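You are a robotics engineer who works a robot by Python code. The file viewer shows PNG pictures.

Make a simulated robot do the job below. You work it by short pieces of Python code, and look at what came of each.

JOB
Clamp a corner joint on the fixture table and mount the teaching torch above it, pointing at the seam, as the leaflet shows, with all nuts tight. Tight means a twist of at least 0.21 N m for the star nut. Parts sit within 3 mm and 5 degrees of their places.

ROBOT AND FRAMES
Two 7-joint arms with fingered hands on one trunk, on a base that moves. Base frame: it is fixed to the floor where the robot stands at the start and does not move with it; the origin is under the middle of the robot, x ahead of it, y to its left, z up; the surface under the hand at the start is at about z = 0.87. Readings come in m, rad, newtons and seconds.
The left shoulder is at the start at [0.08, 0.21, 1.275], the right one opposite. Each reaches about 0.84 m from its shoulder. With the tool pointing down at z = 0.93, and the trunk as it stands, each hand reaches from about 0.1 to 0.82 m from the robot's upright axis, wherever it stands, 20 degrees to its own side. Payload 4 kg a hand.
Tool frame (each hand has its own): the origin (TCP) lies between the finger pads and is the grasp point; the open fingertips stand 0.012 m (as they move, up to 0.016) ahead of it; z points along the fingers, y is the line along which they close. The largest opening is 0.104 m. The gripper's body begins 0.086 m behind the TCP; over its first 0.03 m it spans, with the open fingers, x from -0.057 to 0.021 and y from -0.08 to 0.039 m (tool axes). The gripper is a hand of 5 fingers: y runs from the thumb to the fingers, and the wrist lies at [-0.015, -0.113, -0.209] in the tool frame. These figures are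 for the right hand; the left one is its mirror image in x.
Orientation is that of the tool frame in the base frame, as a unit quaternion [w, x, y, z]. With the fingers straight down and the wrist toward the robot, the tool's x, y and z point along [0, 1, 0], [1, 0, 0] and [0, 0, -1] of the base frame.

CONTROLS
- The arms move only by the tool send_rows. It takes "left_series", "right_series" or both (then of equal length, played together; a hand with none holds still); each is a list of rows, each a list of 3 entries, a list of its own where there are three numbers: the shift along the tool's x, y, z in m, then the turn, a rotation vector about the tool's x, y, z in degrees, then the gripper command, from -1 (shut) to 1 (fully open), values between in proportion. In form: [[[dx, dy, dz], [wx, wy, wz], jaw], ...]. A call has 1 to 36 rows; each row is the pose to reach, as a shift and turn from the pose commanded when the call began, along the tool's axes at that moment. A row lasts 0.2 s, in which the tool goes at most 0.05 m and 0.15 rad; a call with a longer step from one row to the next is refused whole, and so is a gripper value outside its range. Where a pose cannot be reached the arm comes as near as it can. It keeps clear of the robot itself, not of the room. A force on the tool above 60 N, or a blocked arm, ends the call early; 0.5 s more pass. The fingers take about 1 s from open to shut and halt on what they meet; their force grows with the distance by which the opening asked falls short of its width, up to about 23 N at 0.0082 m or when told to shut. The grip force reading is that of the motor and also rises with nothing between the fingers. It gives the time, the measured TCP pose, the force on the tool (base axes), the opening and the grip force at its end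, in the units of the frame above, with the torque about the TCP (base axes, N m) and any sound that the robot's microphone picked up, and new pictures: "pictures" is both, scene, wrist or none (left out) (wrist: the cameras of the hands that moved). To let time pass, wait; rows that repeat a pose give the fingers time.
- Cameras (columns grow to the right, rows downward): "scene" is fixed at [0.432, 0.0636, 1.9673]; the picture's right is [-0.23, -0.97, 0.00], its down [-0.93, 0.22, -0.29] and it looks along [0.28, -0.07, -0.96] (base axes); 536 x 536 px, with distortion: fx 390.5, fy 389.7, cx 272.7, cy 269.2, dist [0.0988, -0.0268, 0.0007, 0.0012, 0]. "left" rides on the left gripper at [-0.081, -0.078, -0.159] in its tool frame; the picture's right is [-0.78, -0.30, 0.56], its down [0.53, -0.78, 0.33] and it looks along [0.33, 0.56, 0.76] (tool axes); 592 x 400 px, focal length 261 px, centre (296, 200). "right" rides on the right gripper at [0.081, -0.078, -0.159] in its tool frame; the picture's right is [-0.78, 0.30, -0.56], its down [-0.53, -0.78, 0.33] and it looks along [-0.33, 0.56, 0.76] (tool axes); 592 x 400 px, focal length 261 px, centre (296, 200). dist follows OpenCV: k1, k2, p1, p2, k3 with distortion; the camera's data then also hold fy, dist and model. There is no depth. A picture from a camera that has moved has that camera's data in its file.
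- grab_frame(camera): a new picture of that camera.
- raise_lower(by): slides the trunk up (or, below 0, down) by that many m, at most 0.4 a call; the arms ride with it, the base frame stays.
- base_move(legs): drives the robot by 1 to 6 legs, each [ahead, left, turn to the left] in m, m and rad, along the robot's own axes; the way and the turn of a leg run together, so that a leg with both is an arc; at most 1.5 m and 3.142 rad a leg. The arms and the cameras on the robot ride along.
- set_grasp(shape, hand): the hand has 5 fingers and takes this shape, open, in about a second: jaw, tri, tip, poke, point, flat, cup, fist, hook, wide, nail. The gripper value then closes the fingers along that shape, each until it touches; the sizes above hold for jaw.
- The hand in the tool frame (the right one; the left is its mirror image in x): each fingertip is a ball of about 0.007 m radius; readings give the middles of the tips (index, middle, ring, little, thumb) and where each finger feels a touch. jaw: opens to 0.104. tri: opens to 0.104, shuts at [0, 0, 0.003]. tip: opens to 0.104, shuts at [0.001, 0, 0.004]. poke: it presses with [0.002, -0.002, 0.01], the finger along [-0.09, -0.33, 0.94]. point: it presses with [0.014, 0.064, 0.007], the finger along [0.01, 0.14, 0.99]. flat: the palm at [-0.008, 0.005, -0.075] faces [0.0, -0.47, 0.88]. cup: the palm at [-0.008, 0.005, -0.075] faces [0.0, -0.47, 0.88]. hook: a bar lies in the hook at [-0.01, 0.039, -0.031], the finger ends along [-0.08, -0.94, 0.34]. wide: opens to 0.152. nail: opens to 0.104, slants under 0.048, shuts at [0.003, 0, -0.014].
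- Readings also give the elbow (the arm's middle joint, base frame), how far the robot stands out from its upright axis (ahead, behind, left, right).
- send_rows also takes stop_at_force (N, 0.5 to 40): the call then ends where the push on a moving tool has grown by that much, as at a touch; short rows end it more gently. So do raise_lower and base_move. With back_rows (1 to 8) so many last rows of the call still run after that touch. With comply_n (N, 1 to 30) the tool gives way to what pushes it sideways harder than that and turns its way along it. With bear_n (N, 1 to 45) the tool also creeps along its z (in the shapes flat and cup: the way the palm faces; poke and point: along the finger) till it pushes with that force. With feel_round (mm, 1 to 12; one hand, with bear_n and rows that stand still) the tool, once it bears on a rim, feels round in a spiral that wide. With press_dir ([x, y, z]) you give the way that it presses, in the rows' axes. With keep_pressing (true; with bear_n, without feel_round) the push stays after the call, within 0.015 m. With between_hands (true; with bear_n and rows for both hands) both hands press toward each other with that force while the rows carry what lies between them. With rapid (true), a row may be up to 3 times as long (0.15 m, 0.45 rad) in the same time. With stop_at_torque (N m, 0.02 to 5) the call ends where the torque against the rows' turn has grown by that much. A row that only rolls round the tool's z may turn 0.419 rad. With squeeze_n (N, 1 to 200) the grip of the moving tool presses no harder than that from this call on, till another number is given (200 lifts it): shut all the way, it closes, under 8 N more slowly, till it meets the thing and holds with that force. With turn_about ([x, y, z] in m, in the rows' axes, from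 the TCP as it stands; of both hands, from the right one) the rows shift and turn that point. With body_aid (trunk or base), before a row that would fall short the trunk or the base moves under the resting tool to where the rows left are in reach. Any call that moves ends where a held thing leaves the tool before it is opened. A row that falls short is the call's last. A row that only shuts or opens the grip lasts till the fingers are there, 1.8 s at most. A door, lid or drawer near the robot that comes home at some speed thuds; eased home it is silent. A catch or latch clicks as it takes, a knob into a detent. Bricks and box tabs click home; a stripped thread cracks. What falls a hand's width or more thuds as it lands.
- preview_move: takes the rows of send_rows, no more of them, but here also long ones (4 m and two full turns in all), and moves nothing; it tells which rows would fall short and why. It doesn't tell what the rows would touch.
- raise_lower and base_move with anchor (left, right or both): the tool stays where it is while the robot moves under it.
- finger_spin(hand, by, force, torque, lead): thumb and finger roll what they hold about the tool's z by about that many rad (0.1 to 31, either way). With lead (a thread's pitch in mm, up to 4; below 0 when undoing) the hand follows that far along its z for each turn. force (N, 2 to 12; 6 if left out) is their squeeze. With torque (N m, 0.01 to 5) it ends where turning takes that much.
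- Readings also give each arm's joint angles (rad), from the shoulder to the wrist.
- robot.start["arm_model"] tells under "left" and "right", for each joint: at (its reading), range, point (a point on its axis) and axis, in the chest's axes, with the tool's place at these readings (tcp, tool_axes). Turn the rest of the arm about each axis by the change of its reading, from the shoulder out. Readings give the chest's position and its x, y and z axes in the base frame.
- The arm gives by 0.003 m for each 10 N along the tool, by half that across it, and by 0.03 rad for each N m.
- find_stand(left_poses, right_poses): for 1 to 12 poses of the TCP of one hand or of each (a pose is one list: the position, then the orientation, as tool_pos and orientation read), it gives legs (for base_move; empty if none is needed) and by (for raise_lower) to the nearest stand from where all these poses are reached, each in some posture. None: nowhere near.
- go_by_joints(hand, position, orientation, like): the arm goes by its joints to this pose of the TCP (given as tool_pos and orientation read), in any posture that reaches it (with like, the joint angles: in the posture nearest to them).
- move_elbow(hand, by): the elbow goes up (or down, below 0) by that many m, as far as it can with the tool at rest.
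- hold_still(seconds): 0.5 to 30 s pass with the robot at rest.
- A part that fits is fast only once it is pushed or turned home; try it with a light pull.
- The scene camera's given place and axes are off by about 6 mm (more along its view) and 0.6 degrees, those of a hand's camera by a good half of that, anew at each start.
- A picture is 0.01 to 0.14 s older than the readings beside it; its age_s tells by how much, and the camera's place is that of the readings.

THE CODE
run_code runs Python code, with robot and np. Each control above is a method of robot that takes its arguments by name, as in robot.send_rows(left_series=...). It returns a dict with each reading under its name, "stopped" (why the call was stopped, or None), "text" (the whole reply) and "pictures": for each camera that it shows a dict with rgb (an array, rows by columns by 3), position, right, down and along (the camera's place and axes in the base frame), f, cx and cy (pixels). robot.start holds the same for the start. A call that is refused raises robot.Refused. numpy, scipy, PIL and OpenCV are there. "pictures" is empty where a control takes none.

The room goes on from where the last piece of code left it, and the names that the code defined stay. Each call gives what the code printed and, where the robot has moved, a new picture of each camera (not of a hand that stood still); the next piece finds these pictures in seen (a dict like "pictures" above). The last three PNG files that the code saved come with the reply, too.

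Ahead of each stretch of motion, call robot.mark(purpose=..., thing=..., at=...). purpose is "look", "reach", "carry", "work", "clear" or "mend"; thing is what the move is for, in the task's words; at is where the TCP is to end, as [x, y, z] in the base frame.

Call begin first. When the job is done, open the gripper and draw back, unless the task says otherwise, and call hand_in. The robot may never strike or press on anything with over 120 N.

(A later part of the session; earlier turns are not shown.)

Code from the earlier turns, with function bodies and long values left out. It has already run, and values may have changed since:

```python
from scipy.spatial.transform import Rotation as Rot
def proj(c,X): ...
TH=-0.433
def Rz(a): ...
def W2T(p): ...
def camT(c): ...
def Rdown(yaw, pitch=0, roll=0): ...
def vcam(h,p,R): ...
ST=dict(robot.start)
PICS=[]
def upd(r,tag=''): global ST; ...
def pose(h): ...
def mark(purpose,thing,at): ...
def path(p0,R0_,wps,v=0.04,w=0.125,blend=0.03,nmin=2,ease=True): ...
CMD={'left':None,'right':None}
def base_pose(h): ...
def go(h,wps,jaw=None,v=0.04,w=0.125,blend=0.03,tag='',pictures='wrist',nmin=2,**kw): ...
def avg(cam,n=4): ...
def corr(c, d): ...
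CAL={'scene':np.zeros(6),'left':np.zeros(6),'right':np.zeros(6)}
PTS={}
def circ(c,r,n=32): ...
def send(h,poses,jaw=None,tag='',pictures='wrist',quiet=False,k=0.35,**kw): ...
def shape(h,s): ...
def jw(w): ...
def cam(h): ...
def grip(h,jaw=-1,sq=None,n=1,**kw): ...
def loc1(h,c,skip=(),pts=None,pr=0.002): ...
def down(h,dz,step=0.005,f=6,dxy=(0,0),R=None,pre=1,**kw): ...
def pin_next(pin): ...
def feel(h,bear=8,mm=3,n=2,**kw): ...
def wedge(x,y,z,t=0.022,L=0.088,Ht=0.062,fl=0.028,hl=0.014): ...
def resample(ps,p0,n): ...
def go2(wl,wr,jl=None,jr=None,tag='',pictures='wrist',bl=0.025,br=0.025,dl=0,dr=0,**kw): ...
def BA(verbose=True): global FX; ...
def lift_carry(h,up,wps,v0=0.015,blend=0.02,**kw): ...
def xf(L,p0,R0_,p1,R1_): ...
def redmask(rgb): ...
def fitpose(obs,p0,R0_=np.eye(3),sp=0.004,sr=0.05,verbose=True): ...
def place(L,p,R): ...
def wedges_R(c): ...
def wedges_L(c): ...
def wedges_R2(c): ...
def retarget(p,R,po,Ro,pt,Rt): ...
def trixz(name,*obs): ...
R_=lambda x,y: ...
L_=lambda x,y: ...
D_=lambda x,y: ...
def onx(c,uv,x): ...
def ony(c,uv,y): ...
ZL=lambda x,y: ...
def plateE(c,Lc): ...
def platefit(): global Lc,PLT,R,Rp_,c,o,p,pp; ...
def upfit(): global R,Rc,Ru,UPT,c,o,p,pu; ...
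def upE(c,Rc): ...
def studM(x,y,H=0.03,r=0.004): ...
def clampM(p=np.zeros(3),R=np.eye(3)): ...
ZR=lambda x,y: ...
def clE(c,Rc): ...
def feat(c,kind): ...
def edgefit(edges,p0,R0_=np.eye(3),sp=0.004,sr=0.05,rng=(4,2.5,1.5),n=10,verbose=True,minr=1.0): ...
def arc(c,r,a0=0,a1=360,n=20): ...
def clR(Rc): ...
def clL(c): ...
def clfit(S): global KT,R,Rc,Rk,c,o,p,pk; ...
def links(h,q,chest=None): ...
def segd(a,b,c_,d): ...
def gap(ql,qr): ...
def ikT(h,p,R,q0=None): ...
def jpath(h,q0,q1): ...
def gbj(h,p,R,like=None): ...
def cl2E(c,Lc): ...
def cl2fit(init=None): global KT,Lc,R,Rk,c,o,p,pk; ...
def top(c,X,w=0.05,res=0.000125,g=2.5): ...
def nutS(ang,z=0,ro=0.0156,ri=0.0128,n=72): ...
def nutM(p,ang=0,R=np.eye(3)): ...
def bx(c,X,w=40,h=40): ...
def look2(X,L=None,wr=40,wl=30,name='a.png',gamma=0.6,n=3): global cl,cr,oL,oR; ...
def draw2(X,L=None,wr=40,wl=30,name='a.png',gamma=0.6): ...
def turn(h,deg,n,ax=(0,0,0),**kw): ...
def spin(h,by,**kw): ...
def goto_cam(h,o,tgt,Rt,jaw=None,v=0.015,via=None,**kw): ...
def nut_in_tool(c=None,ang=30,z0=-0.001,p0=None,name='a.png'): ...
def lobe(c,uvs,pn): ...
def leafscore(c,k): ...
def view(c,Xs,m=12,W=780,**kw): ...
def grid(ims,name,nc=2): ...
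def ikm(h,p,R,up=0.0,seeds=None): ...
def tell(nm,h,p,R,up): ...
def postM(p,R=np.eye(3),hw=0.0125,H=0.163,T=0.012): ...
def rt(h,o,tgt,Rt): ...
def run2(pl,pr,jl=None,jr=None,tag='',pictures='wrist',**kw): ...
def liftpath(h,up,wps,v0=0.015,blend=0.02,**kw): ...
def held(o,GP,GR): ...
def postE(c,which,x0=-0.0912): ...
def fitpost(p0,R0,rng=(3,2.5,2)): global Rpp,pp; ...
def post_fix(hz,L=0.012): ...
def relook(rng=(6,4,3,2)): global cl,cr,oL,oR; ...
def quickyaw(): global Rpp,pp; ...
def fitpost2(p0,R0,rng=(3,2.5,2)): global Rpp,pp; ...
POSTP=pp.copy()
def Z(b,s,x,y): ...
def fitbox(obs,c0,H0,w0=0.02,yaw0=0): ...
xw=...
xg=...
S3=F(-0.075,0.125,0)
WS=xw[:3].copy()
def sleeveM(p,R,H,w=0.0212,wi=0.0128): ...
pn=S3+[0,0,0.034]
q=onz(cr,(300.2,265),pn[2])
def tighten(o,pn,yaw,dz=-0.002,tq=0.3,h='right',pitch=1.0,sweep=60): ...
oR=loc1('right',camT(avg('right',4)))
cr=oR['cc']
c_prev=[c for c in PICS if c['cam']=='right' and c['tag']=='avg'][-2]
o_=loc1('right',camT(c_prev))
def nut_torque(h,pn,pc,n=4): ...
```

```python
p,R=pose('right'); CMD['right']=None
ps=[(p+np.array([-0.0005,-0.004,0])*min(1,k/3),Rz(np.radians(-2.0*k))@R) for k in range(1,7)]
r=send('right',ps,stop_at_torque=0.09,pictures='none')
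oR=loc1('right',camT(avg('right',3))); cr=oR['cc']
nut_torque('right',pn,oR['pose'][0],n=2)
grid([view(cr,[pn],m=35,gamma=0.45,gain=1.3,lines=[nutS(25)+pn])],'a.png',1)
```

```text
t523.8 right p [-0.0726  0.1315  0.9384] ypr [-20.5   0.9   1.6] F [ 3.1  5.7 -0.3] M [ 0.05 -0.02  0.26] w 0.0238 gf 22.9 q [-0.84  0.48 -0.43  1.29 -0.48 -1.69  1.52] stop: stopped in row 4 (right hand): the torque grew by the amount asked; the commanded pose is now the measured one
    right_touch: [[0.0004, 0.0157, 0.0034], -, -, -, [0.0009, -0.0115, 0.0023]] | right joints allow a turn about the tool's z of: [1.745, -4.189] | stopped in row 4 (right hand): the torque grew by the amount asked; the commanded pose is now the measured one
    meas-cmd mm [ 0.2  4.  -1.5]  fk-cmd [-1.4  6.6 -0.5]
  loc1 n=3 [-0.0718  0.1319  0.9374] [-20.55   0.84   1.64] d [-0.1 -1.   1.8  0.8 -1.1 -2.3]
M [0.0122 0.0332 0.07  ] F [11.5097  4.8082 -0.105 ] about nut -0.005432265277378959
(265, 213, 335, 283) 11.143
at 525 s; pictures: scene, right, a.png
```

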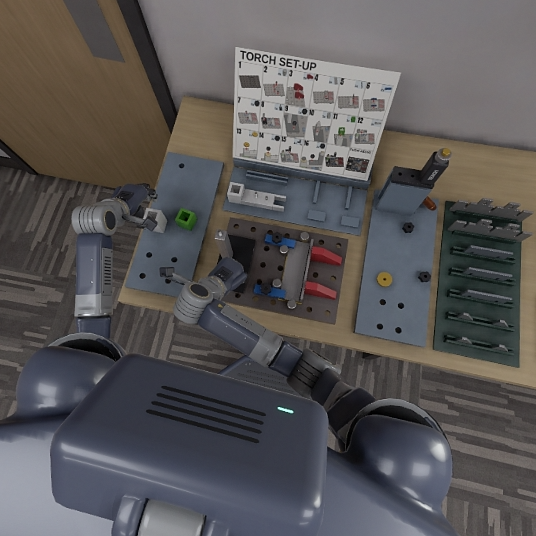

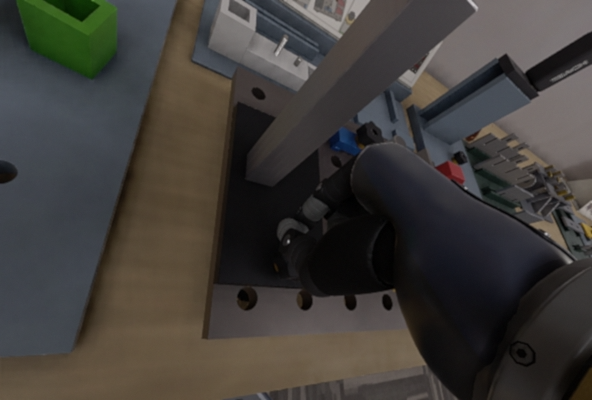

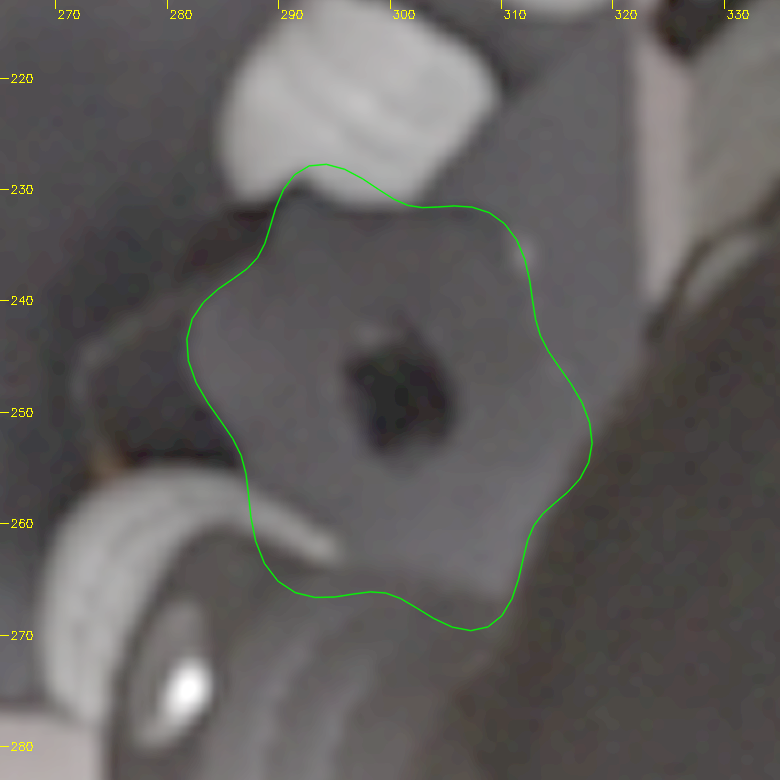

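```python
p,R=pose('right'); CMD['right']=None; print(ST['right_fingertips'],ST['right_grip_width'])
mark('clear','star nut',p+[0,0,0.06])
q=p+R[:,0]*0.003
r=send('right',[(q,R),(q,R),(q+[0,0,0.003],R)],jw(0.04),pictures='none')
wa=np.array(PTS['washer']); ids=[i for i,c in enumerate(PICS) if c['cam']=='right' and c['tag']=='avg' and W2T(c['tp'])[1]<-0.25]; print(ids,wa)
VW=[loc1('right',camT(PICS[i]))['cc'] for i in ids[-4:]]
grid([view(c,circ(wa,0.03),m=4,gamma=0.8,lines=[circ(wa,0.0215),circ(wa,0.0045)]) for c in VW],'a.png')
```

```text
[[0.0014, 0.0116, 0.0026], [-0.0093, -0.0027, -0.0588], [-0.0253, -0.0048, -0.066], [-0.0375, -0.0043, -0.0708], [0.0094, 0.0078, -0.0051]] 0.013
t526.0 right p [-0.0704  0.1338  0.9407] ypr [-21.2   1.1   1.2] F [0.2 0.1 0.1] M [ 0.02 -0.05 -0.02] w 0.0427 gf 0.1 q [-0.85  0.5  -0.42  1.27 -0.47 -1.7   1.52] stop: None
    right joints allow a turn about the tool's z of: [1.745, -4.189]
    meas-cmd mm [-6.  -2.1 -1.7]  fk-cmd [-7.8 -0.7  1.2]
[106, 134, 135, 155, 157] [ 0.0372 -0.296   0.8783]
  loc1 n=2 [ 0.1502 -0.2673  0.9159] [57.58  1.66 -0.1 ] d [ 0.2  1.1  0.   0.1 -0.   0. ]
  loc1 n=2 [ 0.1558 -0.2711  0.8908] [57.98  1.56  0.07] d [-0.2  0.   0.   0.   0.  -0. ]
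  loc1 n=0 [ 0.1269 -0.3682  0.9154] [17.79  1.65  0.14] d [0. 0. 0. 0. 0. 0.]
  loc1 n=0 [ 0.1296 -0.368   0.8904] [17.76  1.65  0.19] d [0. 0. 0. 0. 0. 0.]
(-2, 257, 154, 413) 5.0
(-40, 236, 149, 425) 4.127
(0, 208, 149, 357) 5.235
(-24, 194, 151, 369) 4.457
at 526 s; pictures: scene, right, a.png
```

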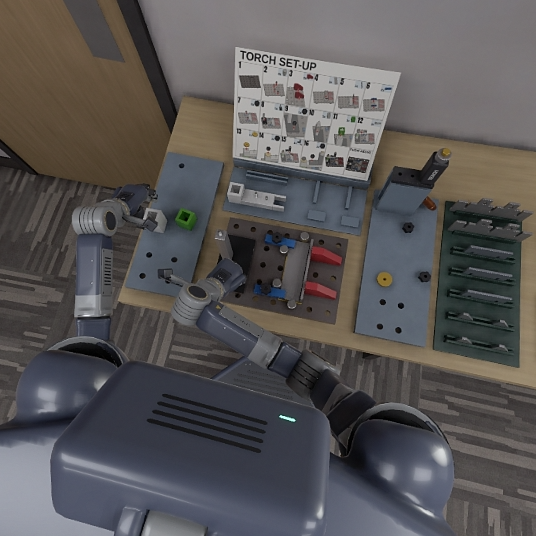

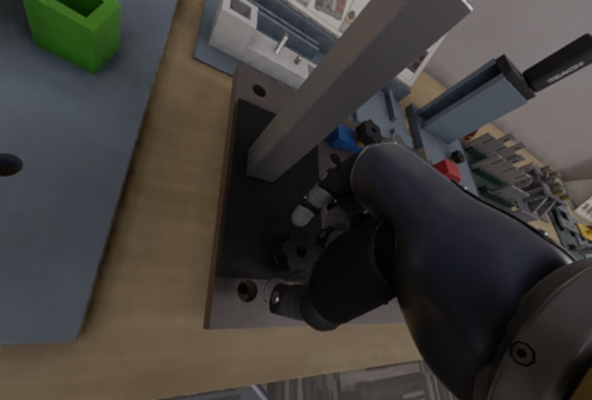

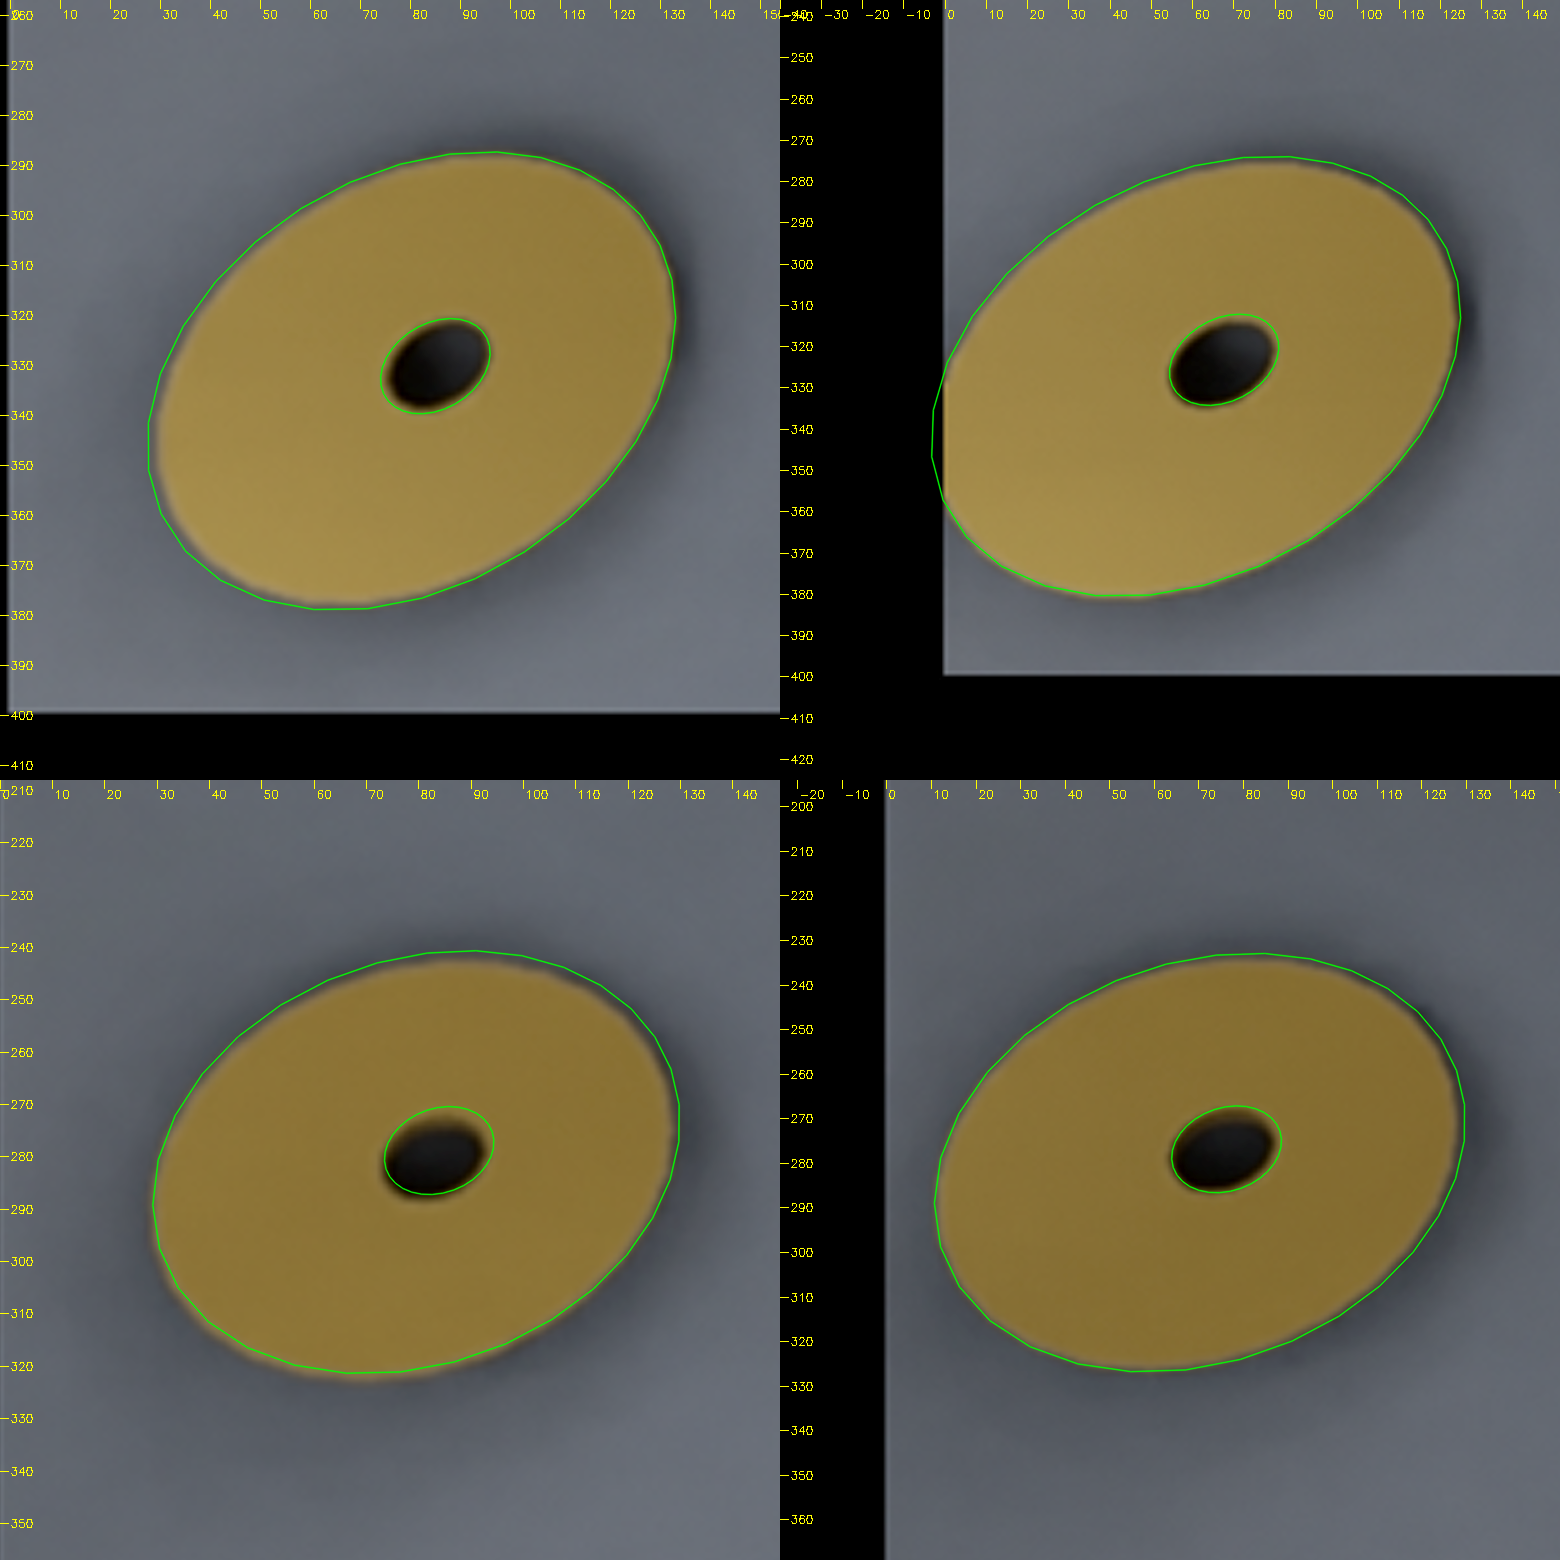

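```python
oR=loc1('right',camT(avg('right',4))); cr=oR['cc']
cands=[]
for i,c in enumerate(PICS):
    if c['cam']=='scene' or c['tag']!='avg': continue
    cc=corr(camT(c),CAL[c['cam']]); d=wa-cc['position']; u=proj(cc,wa)
    if d@cc['along']>0.05 and 15<u[0]<580 and 10<u[1]<390: cands.append((round(np.linalg.norm(d[:2])/np.linalg.norm(d)/(d@cc['along']),2),i,c['cam'],np.round(u).tolist()))
cands.sort(reverse=True); print(cands[:14])
ims=[view(cr,[pn],m=35,W=520,gamma=0.45,gain=1.3,lines=[nutS(25)+pn])]
seen_=[]
for s_,i,cm,u in cands:
    if any(abs(u[0]-a[0])+abs(u[1]-a[1])<25 for a in seen_): continue
    seen_.append(u); cc=loc1(cm,camT(PICS[i]))['cc']
    ims.append(view(cc,circ(wa,0.03),m=2,W=520,gamma=0.8,lines=[circ(wa,0.021),circ(wa-[0,0,0.008],0.021)]))
    if len(ims)==6: break
grid(ims,'a.png',3)
```

```text
loc1 n=3 [-0.0707  0.1335  0.94  ] [-21.13   0.99   1.25] d [ 0.7 -0.9  2.   0.6 -0.9 -1. ]
[(np.float64(2.33), 204, 'right', [498.0, 371.0]), (np.float64(2.26), 103, 'right', [449.0, 294.0]), (np.float64(2.23), 202, 'right', [486.0, 368.0]), (np.float64(2.18), 76, 'left', [288.0, 141.0]), (np.float64(2.18), 73, 'left', [289.0, 142.0]), (np.float64(2.18), 33, 'right', [378.0, 272.0]), (np.float64(2.12), 70, 'left', [293.0, 148.0]), (np.float64(2.11), 100, 'right', [432.0, 294.0]), (np.float64(2.08), 97, 'right', [426.0, 294.0]), (np.float64(2.08), 95, 'right', [426.0, 294.0]), (np.float64(2.06), 207, 'right', [483.0, 291.0]), (np.float64(1.99), 67, 'left', [280.0, 149.0]), (np.float64(1.92), 209, 'right', [471.0, 240.0]), (np.float64(1.9), 210, 'right', [469.0, 227.0])]
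(265, 215, 335, 285) 7.429
  loc1 n=3 [-0.071   0.1258  0.9415] [10.    1.32  0.01] d [ 1.3 -1.8 -0.  -0.1 -0.3 -0.5]
(471, 347, 521, 397) 10.4
  loc1 n=14 [-0.0707  0.0316  0.9226] [-0.11  2.02 -3.91] d [-0.2  0.1  1.6  0.2 -0.3 -0.3]
(426, 271, 470, 315) 11.818
  loc1 n=5 [-0.0002 -0.0726  0.9438] [-84.97  10.29   1.21] d [ 0.5 -1.7  0.8 -0.9 -0.1 -0.3]
(270, 124, 307, 161) 14.054
  loc1 n=14 [-0.0484 -0.1081  0.9652] [-0.01  2.69 -0.01] d [ 0.1 -0.2  1.6 -0.8  0.2 -0.8]
(353, 248, 401, 296) 10.833
  loc1 n=2 [-0.0747  0.125   0.9373] [-4.93  0.69 -0.04] d [ 1.   0.2  1.2  0.  -0.3 -0.5]
(462, 271, 502, 311) 13.0
at 526 s; pictures: a.png
```

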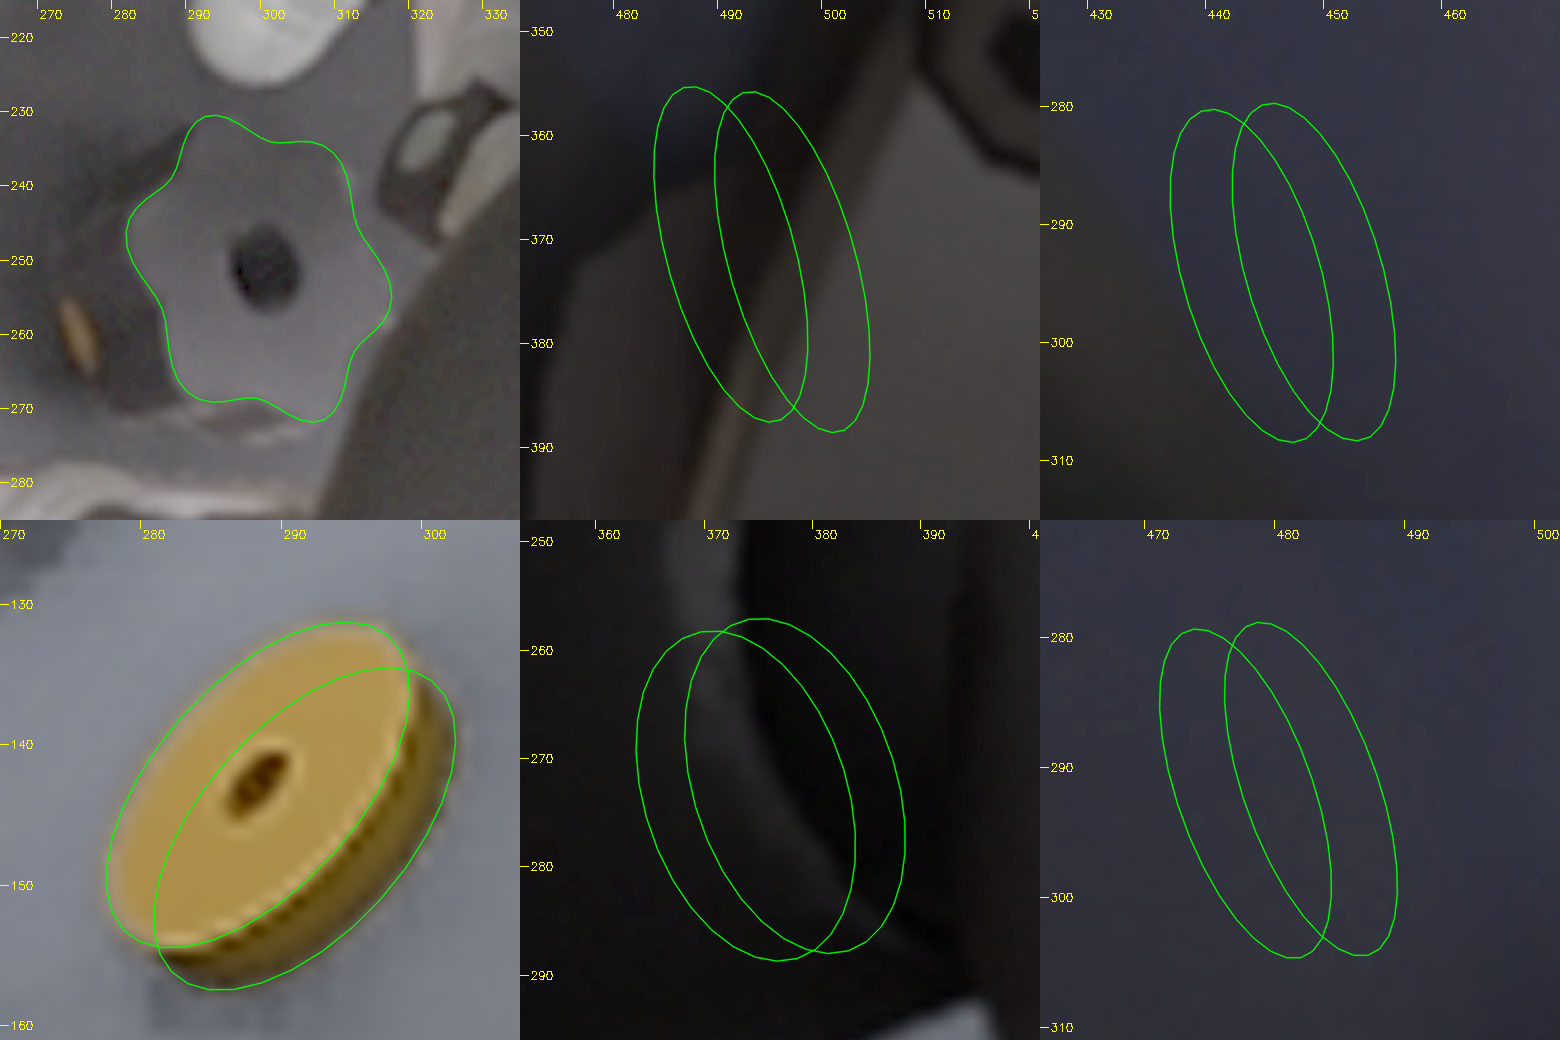

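```python
PT=POSTP+[0,0,0.163]; print(PT)
Rs=Rdown(0.5,2,-47); print(Rs)
for nm,p_ in (('pick',WS+[0,0.003,-0.02]),('lift',[0.05,0.3,1.12]),('over',[0.002,0.153,1.17]),('down',[0.002,0.153,0.968])):
    tell(nm,'left',p_,Rs,0)
tell('green','left',xg[:3]+[0,0.003,-0.018],Rdown(-10.8,2,-47),0)
for P_,yaw,pit in (([-0.02,-0.08,1.08],45,1.5),([-0.02,-0.08,1.12],45,1.5),([-0.04,-0.08,1.14],50,1.5),([-0.04,-0.1,1.16],45,1.5),([-0.05,-0.08,1.12],50,12),([-0.05,-0.08,1.12],60,15),([-0.09,-0.03,1.14],45,8)):
    c=vcam('right',np.array(P_),Rdown(yaw,pit,0)); print(P_,yaw,pit,np.round(c['position'],2),np.round(proj(c,np.array([PT,PT+[0,0,0.05],PT+[0,0,0.1],POSTP,PT+[0,-0.15,0.03]]))).tolist())
    tell('  ','right',P_,Rdown(yaw,pit,0),0)
```

```text
[0.002  0.1497 1.082 ]
[[ 0.0196  0.9994  0.0302]
 [ 0.6822  0.0087 -0.7311]
 [-0.7309  0.0349 -0.6816]]
pick                   up 0.00 [ 0.96  0.69 -0.37  0.63  1.3  -1.34 -0.73] 0.0 0.0 elbow [-0.27  0.36  1.11] margin 0.60
lift                   up 0.00 [ 1.15  0.61 -0.63  1.53  1.29 -1.5   0.05] 0.0 0.0 elbow [-0.31  0.36  1.1 ] margin 0.50
over                   up 0.00 [ 1.1   0.46 -0.82  2.05  1.08 -1.47  0.51] 0.0 0.0 elbow [-0.32  0.32  1.08] margin 0.51
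down                   up 0.00 [ 0.64 -0.03 -0.23  1.66  0.95 -1.25 -0.25] 0.0 0.0 elbow [-0.39  0.2   1.06] margin 0.75
green                  up 0.00 [ 0.74  0.74 -0.37  0.46  1.34 -1.31 -0.84] 0.0 0.0 elbow [-0.23  0.34  1.12] margin 0.43
[-0.02, -0.08, 1.08] 45 1.5 [-0.14 -0.08  1.24] [[225.0, 6.0], [248.0, -51.0], [282.0, -134.0], [183.0, 112.0], [301.0, 130.0]]
                       up 0.00 [ 0.9   0.85 -1.4   2.01  0.86 -1.31  0.12] 0.0 0.0 elbow [-0.25 -0.4   1.16] margin 0.55
[-0.02, -0.08, 1.12] 45 1.5 [-0.14 -0.08  1.28] [[211.0, 41.0], [229.0, -4.0], [254.0, -65.0], [176.0, 128.0], [274.0, 155.0]]
                       up 0.00 [ 0.87  1.07 -1.38  2.04  1.02 -1.29  0.25] 0.0 0.0 elbow [-0.22 -0.42  1.21] margin 0.52
[-0.04, -0.08, 1.14] 50 1.5 [-0.15 -0.09  1.3 ] [[239.0, 65.0], [258.0, 30.0], [283.0, -16.0], [199.0, 137.0], [287.0, 167.0]]
                       up 0.00 [ 0.85  1.01 -1.25  2.09  1.08 -1.42  0.14] 0.0 0.0 elbow [-0.22 -0.41  1.19] margin 0.47
[-0.04, -0.1, 1.16] 45 1.5 [-0.16 -0.1   1.32] [[212.0, 58.0], [227.0, 23.0], [246.0, -23.0], [180.0, 131.0], [264.0, 155.0]]
                       up 0.00 [ 0.92  1.13 -1.26  2.13  1.15 -1.4   0.26] 0.0 0.0 elbow [-0.22 -0.44  1.22] margin 0.44
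[-0.05, -0.08, 1.12] 50 12 [-0.18 -0.11  1.26] [[237.0, 81.0], [258.0, 47.0], [283.0, 5.0], [191.0, 158.0], [296.0, 168.0]]
                       up 0.00 [ 0.95  0.46 -1.11  2.19  0.84 -1.5  -0.25] 0.0 0.0 elbow [-0.31 -0.32  1.08] margin 0.37
[-0.05, -0.08, 1.12] 60 15 [-0.18 -0.14  1.25] [[260.0, 104.0], [281.0, 74.0], [307.0, 38.0], [210.0, 173.0], [305.0, 180.0]]
                       up 0.00 [ 1.16  0.76 -1.39  2.12  1.18 -1.21 -0.33] 0.0 0.0 elbow [-0.31 -0.41  1.14] margin 0.45
[-0.09, -0.03, 1.14] 45 8 [-0.22 -0.04  1.29] [[262.0, 114.0], [283.0, 85.0], [311.0, 49.0], [213.0, 177.0], [327.0, 208.0]]
                       up 0.00 [ 0.8   1.01 -1.45  2.32  0.78 -1.35  0.55] 0.0 0.0 elbow [-0.21 -0.41  1.19] margin 0.25
at 526 s; pictures: none, as the robot has not moved
```

```python
oL=loc1('left',camT(avg('left',3))); cl=oL['cc']
def sleeveE(c,which,H,w=0.021,wi=0.0128,kind='gray'):
    E={}
    for k,(a,b) in {'-x':((-1,-1),(-1,1)),'+x':((1,-1),(1,1)),'-y':((-1,-1),(1,-1)),'+y':((-1,1),(1,1))}.items():
        E['t'+k]=([a[0]*w,a[1]*w,0],[b[0]*w,b[1]*w,0]); E['b'+k]=([a[0]*w,a[1]*w,-H],[b[0]*w,b[1]*w,-H]); E['i'+k]=([a[0]*wi,a[1]*wi,0],[b[0]*wi,b[1]*wi,0])
    for k,a in {'--':(-1,-1),'-+':(-1,1),'+-':(1,-1),'++':(1,1)}.items(): E['v'+k]=([a[0]*w,a[1]*w,0],[a[0]*w,a[1]*w,-H])
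    return [(c,kind)+E[k] for k in which.split()]
ws,Rws=edgefit(sleeveE(cl,'t+x t+y i-x i+x i-y i+y b-x b-y v+- v-+',0.07),WS,Rz(xw[3]),sp=[0.003,0.003,0.0005],sr=[0.002,0.002,0.05])
yw=np.degrees(np.arctan2(Rws[1,0],Rws[0,0])); Rs=Rdown(yw,2,-47)
tg=ws+[0,0.003,-0.021]; pl_,Rl_=rt('left',oL,tg,Rs)
p,R=base_pose('left')
Rm=Rot.from_matrix([R,Rl_]).mean().as_matrix()
pl=path(p,R,[(np.array([pl_[0],pl_[1]+0.004,0.957]),Rm),(pl_,Rl_)],w=0.1,blend=0.02)
p,R=base_pose('right'); Rwa=Rdown(50,3,0)
pr=liftpath('right',0.025,[(p+[-0.004,-0.012,0.06],R),(np.array([-0.07,0.02,1.025]),Rdown(3,2,0)),(np.array([0.01,-0.23,1.02]),Rdown(42,3,0)),(wa+[0,0,0.07],Rwa),(wa+[0,0,0.035],Rwa)],v0=0.02,blend=0.025)
print(len(pl),len(pr))
mark('reach','white sleeve',tg)
r=run2(pl,pr,padl=True)
shape('right','tri')
relook()
Lw=sleeveM(ws,Rws,0.07)
grid([view(cl,np.vstack(Lw),m=25,gamma=0.9,lines=Lw),view(cr,circ(wa,0.03),m=30,gamma=0.8,lines=[circ(wa,0.021),circ(wa,0.0045)])],'a.png')
```

```text
loc1 n=0 [0.0693 0.3835 0.9702] [ 0.77  2.91 -0.05] d [0. 0. 0. 0. 0. 0.]
edgefit [0.0725 0.3836 0.9398] rot deg [ 0.   -0.11 -0.04] sd [0.2 0.2 0.3] [0.1 0.1 0.3] res [(10, 0.0), (10, 0.0), (10, 0.1), (10, -0.0), (10, -0.1), (10, 0.1), (10, -0.1), (10, 0.0), (10, -0.0), (10, 0.1)]
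11 20
t531.0 left p [0.0712 0.3877 0.9186] ypr [ -0.1   2.  -46.8] F [ 0.5 -0.3 -0.5] M [0.01 0.   0.01] w 0.0666 gf 0.0 q [ 1.05  0.73 -0.65  0.62  1.5  -1.29 -0.73] stop: None
    left joints allow a turn about the tool's z of: [0.349, -2.269] | right joints allow a turn about the tool's z of: [4.189, -2.094]
    meas-cmd mm [-2.9  1.1  0.2]
t531.0 right p [ 0.0384 -0.295   0.9154] ypr [50.3  2.9  0.3] F [ 0.  -0.3 -0.3] M [-0.04 -0.04  0.  ] w 0.0427 gf 0.0 q [ 0.37  0.38  0.19  1.3   0.62 -1.56 -1.4 ] stop: None
    left joints allow a turn about the tool's z of: [0.349, -2.269] | right joints allow a turn about the tool's z of: [4.189, -2.094]
    meas-cmd mm [1.3 1.  2.1]
tri 0.0961 [[0.0078, 0.0533, 0.004], [-0.0094, 0.0556, 0.0036], [-0.0251, -0.007, -0.0553], [-0.0368, -0.0079, -0.0609], [0.0004, -0.0591, 0.0023]]
  loc1 n=3 [ 0.038  -0.2948  0.914 ] [50.32  2.94  0.43] d [ 0.9 -1.   0.5  0.1 -0.3 -0.4]
  loc1 n=4 [0.0714 0.3863 0.9181] [ -0.11   1.88 -46.75] d [ 0.1  0.1  0.2 -0.2  0.2 -0.2]
(231, 176, 382, 327) 5.166
(195, 193, 329, 327) 5.821
at 535 s; pictures: scene, right, left, a.png
```

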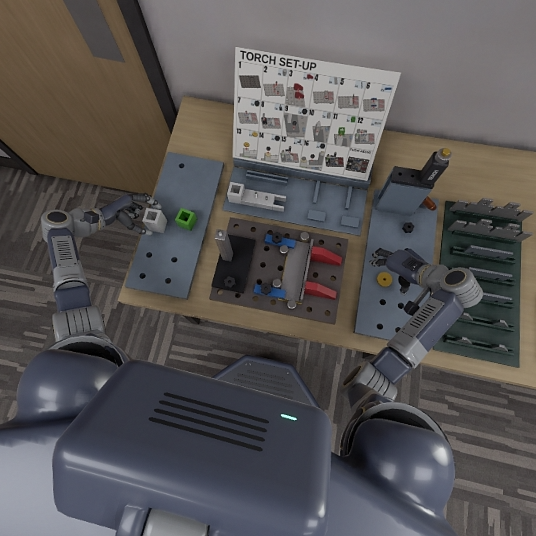

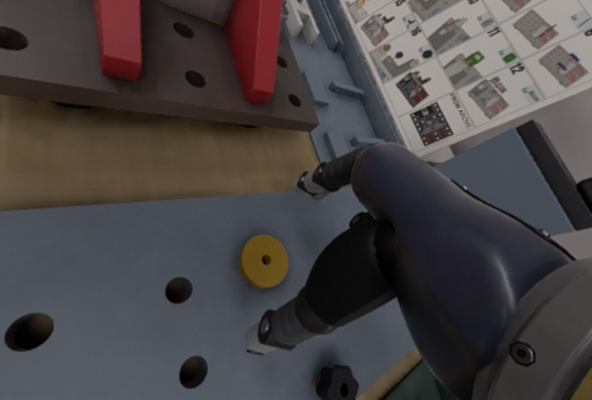

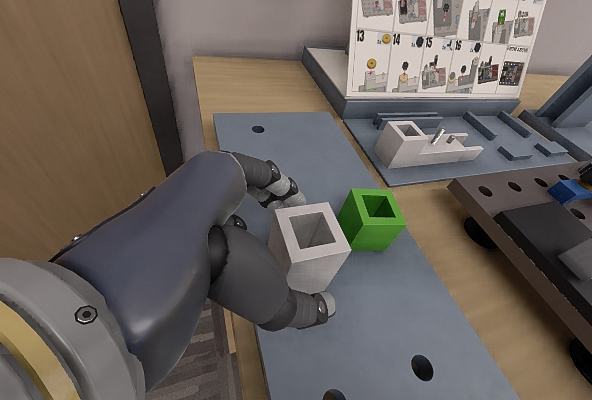

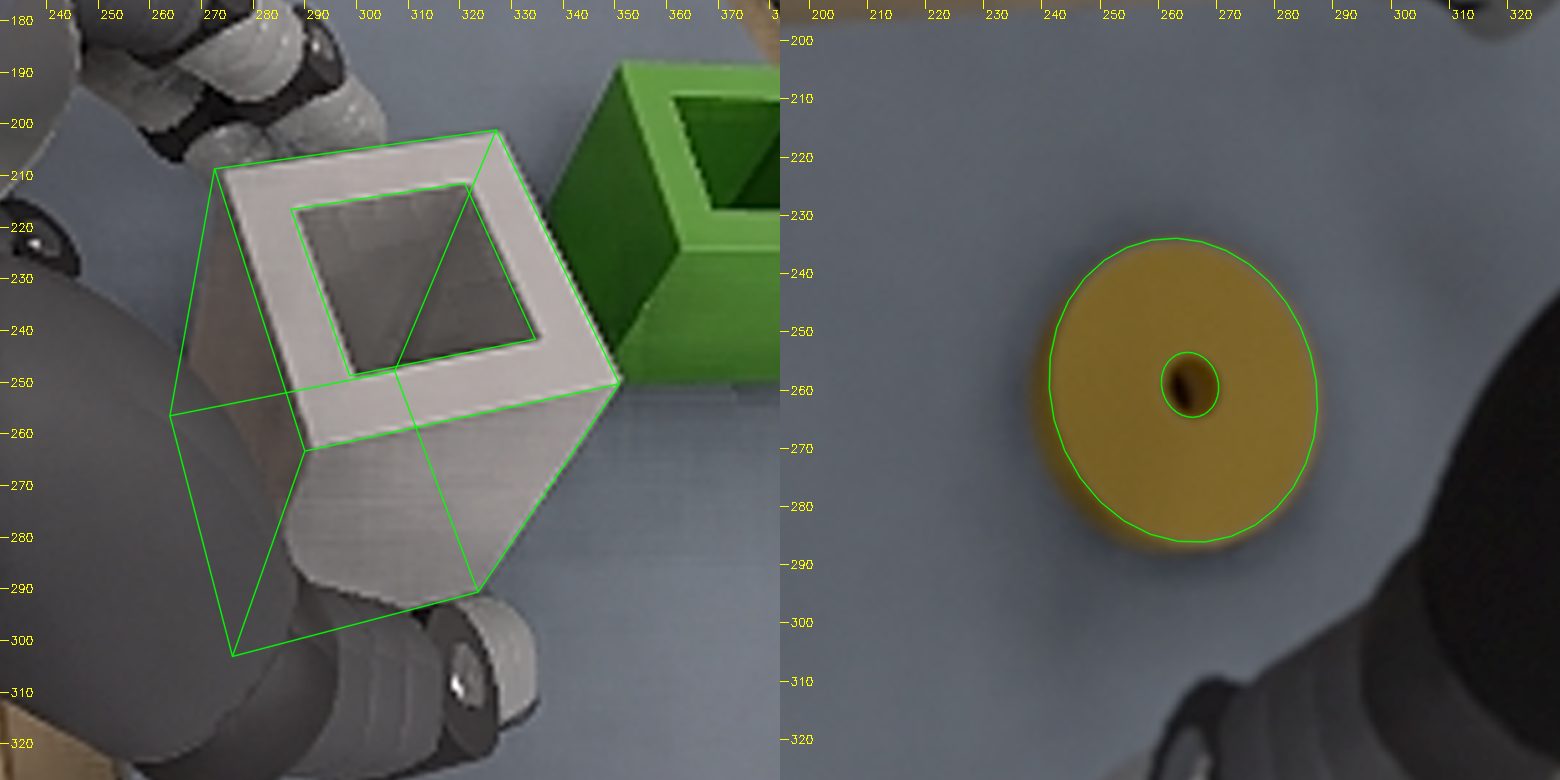

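```python
r=grip('left',-1,sq=12,pictures='none')
Rwa=Rdown(50,1,0); wt=wa+[0.0002,-0.0003,0]
mark('reach','washer',[wt[0],wt[1],0.881])
q,Rq=rt('right',oR,[wt[0],wt[1],0.888],Rwa)
r=go('right',[(q+[0,0,0.012],Rq),(q,Rq)],jaw=jw(0.058),v=0.012,nmin=3,blend=0.005,pictures='none')
r=down('right',0.010,0.002,2,pictures='none')
relook()
grid([view(cl,np.vstack(Lw),m=25,gamma=0.9,lines=Lw),view(cr,circ(wa,0.03),m=30,gamma=0.8,lines=[circ(wa,0.021),circ(wa,0.0045)])],'a.png')
print(ST['right_fingertips'])
```

```text
t538.5 left p [0.0711 0.3875 0.9183] ypr [ -0.    1.8 -46.8] F [ 0.5 -0.2  0.3] M [ 0.    0.01 -0.02] w 0.0378 gf 12.1 q [ 1.05  0.73 -0.65  0.62  1.5  -1.29 -0.73] stop: None
    left_mean force: [0.07, -0.09, -0.03] | left_touch: [[-0.0094, 0.02, 0.0032], [0.0085, 0.021, 0.0036], -, -, [-0.0001, -0.0224, 0.0041]] | right_mean force: [-0.14, 0.02, 0.04] | left joints allow a turn about the tool's z of: [0.349, -2.269]
    meas-cmd mm [-2.   0.4 -0.2]  fk-cmd [-3.3  0.7  0.2]
    tips [[-0.0087, 0.0246, 0.0044], [0.0077, 0.0243, 0.0031], [0.0247, -0.0069, -0.0604], [0.0361, -0.0074, -0.0659], [0.0006, -0.027, 0.0028]]
t540.3 right p [ 0.0374 -0.2981  0.8891] ypr [49.8  1.  -0.3] F [ 0.6 -0.1  0. ] M [-0.01  0.03  0.03] w 0.0583 gf 0.0 q [ 0.37  0.36  0.18  1.25  0.6  -1.49 -1.43] stop: None
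    left_touch: [[-0.0086, 0.0204, 0.0032], [0.0085, 0.0201, 0.0025], -, -, [0.0001, -0.0227, 0.0039]] | right joints allow a turn about the tool's z of: [4.189, -1.92]
    meas-cmd mm [ 0.5 -0.9  1. ]  fk-cmd [-2.   0.   2.1]
t541.9 right p [ 0.0367 -0.2968  0.8819] ypr [49.8  0.9 -0.3] F [-0.   0.1 -0.1] M [-0.01  0.02  0.  ] w 0.0569 gf 0.0 q [ 0.37  0.36  0.18  1.23  0.6  -1.47 -1.44] stop: stopped in row 5 (right hand): the force on the tool changed by as much as was asked; the commanded pose now lies on the row's line, as far along as the tool got
    left_touch: [[-0.01, 0.0202, 0.0042], [0.0082, 0.0204, 0.0026], -, -, [0.0004, -0.0215, 0.0027]] | right_touch: [-, -, -, -, [0.0039, -0.0405, 0.0114]] | right joints allow a turn about the tool's z of: [4.189, -1.92] | stopped in row 5 (right hand): the force on the tool changed by as much as was asked; the commanded pose now lies on the row's line, as far along as the tool got
    meas-cmd mm [-0.4  0.8  3.5]  fk-cmd [-0.8  0.6  5.3]
  loc1 n=2 [ 0.0367 -0.296   0.8804] [49.79  0.91 -0.26] d [-0.5  0.9  0.9  0.5  0.4 -0.2]
  loc1 n=4 [0.0716 0.3865 0.9178] [ -0.11   1.8  -46.75] d [ 0.   0.2  0.3 -0.1  0.2 -0. ]
(231, 175, 382, 326) 5.166
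(214, 177, 357, 320) 5.455
[[0.0093, 0.0364, 0.0037], [-0.0089, 0.0361, 0.0035], [-0.0251, -0.007, -0.0553], [-0.037, -0.0082, -0.061], [-0.0001, -0.0368, 0.0021]]
at 542 s; pictures: scene, right, left, a.png
```

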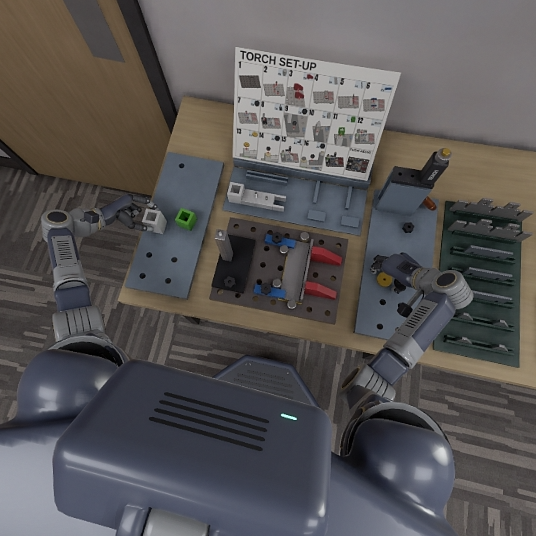

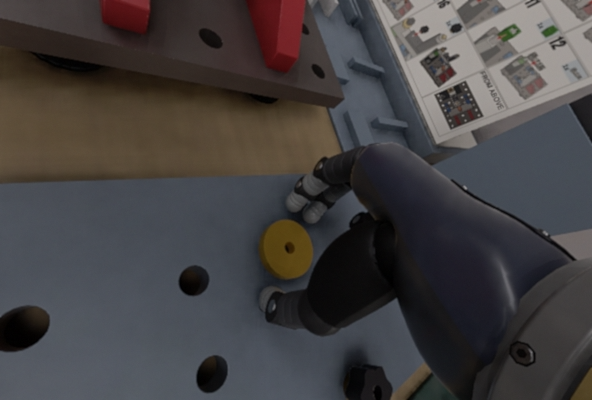

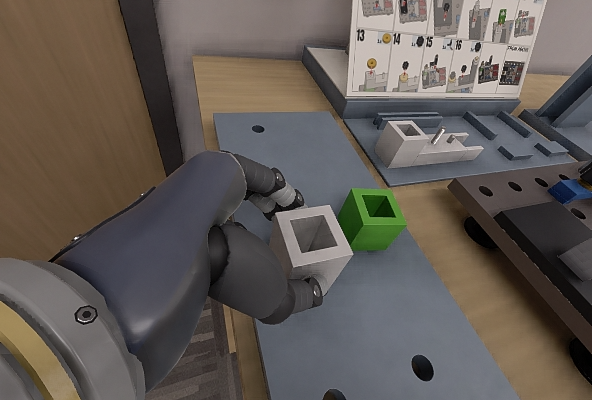

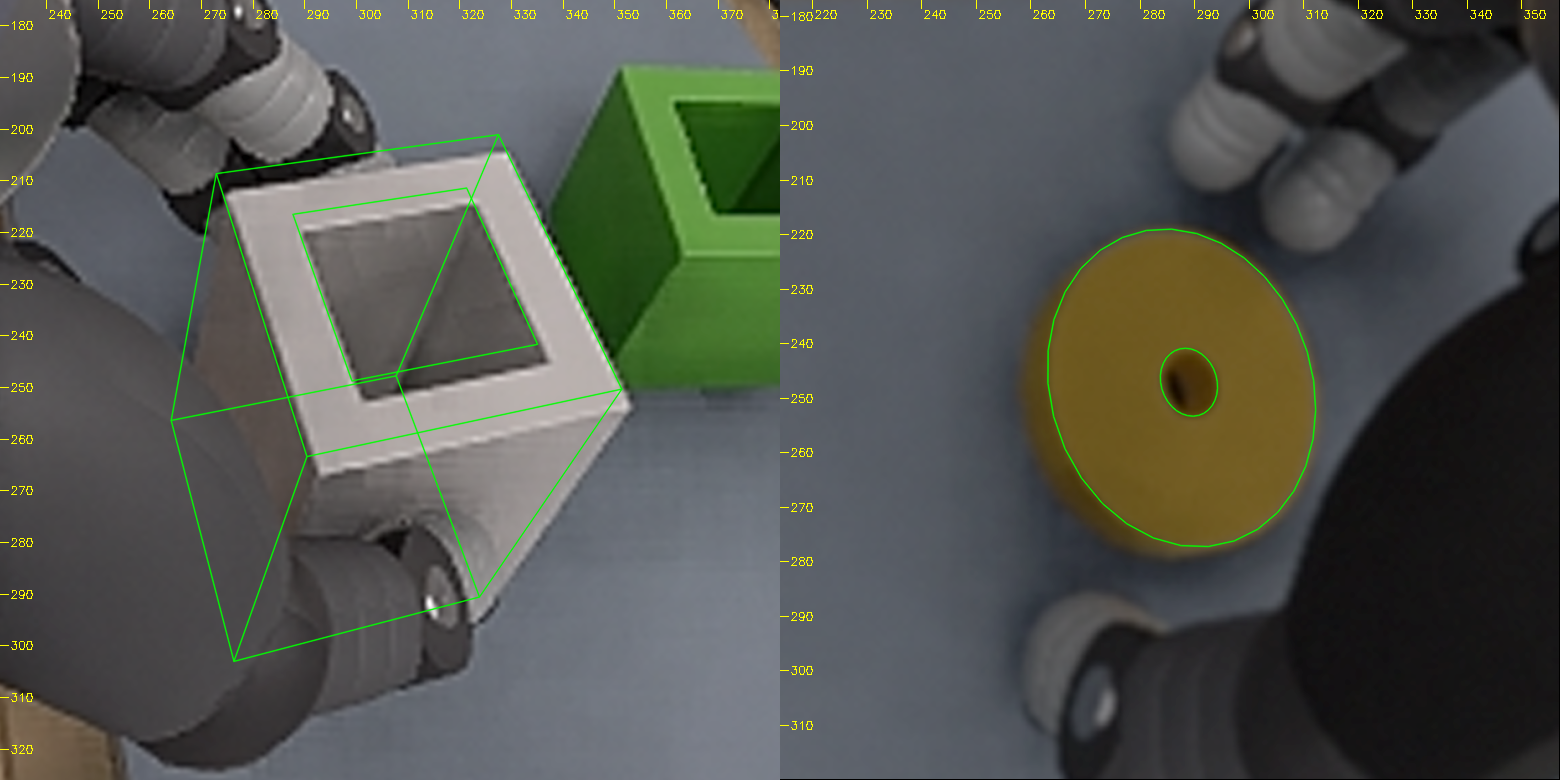

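```python
r=grip('right',-1,sq=7,pictures='none')
oR=loc1('right',camT(avg('right',2))); cr=oR['cc']
grid([view(cr,circ(wa,0.03),m=20,gamma=0.8,lines=[circ(wa,0.021),circ(wa,0.0045)])],'a.png',1)
```

```text
t543.6 right p [ 0.037  -0.2976  0.8829] ypr [49.8  1.  -0.3] F [-1.1 -1.   1. ] M [-0.   -0.02  0.02] w 0.0332 gf 6.7 q [ 0.37  0.36  0.18  1.23  0.6  -1.48 -1.44] stop: None
    left_mean force: [0.17, 0.0, -0.03] | left_touch: [[-0.0087, 0.0197, 0.0043], [0.0082, 0.0197, 0.003], -, -, [-0.0006, -0.0214, 0.0029]] | right_mean force: [-0.24, -0.26, 1.11] | right_touch: [[0.0062, 0.0186, 0.0053], [-0.0072, 0.0175, 0.0052], -, -, [0.0013, -0.0209, 0.004]] | right joints allow a turn about the tool's z of: [4.189, -1.92]
    meas-cmd mm [ 0.2 -0.8  1. ]  fk-cmd [-1.3  0.3  1.9]
    tips [[0.008, 0.0236, 0.004], [-0.0095, 0.0236, 0.0038], [-0.0252, -0.0072, -0.0594], [-0.0363, -0.0082, -0.0659], [-0.0003, -0.0266, 0.0028]]
  loc1 n=2 [ 0.0366 -0.2965  0.8814] [49.79  0.95 -0.34] d [ 1.2 -0.8  0.7  0.1  0.1 -0.4]
(223, 187, 345, 309) 6.393
at 544 s; pictures: scene, right, a.png
```

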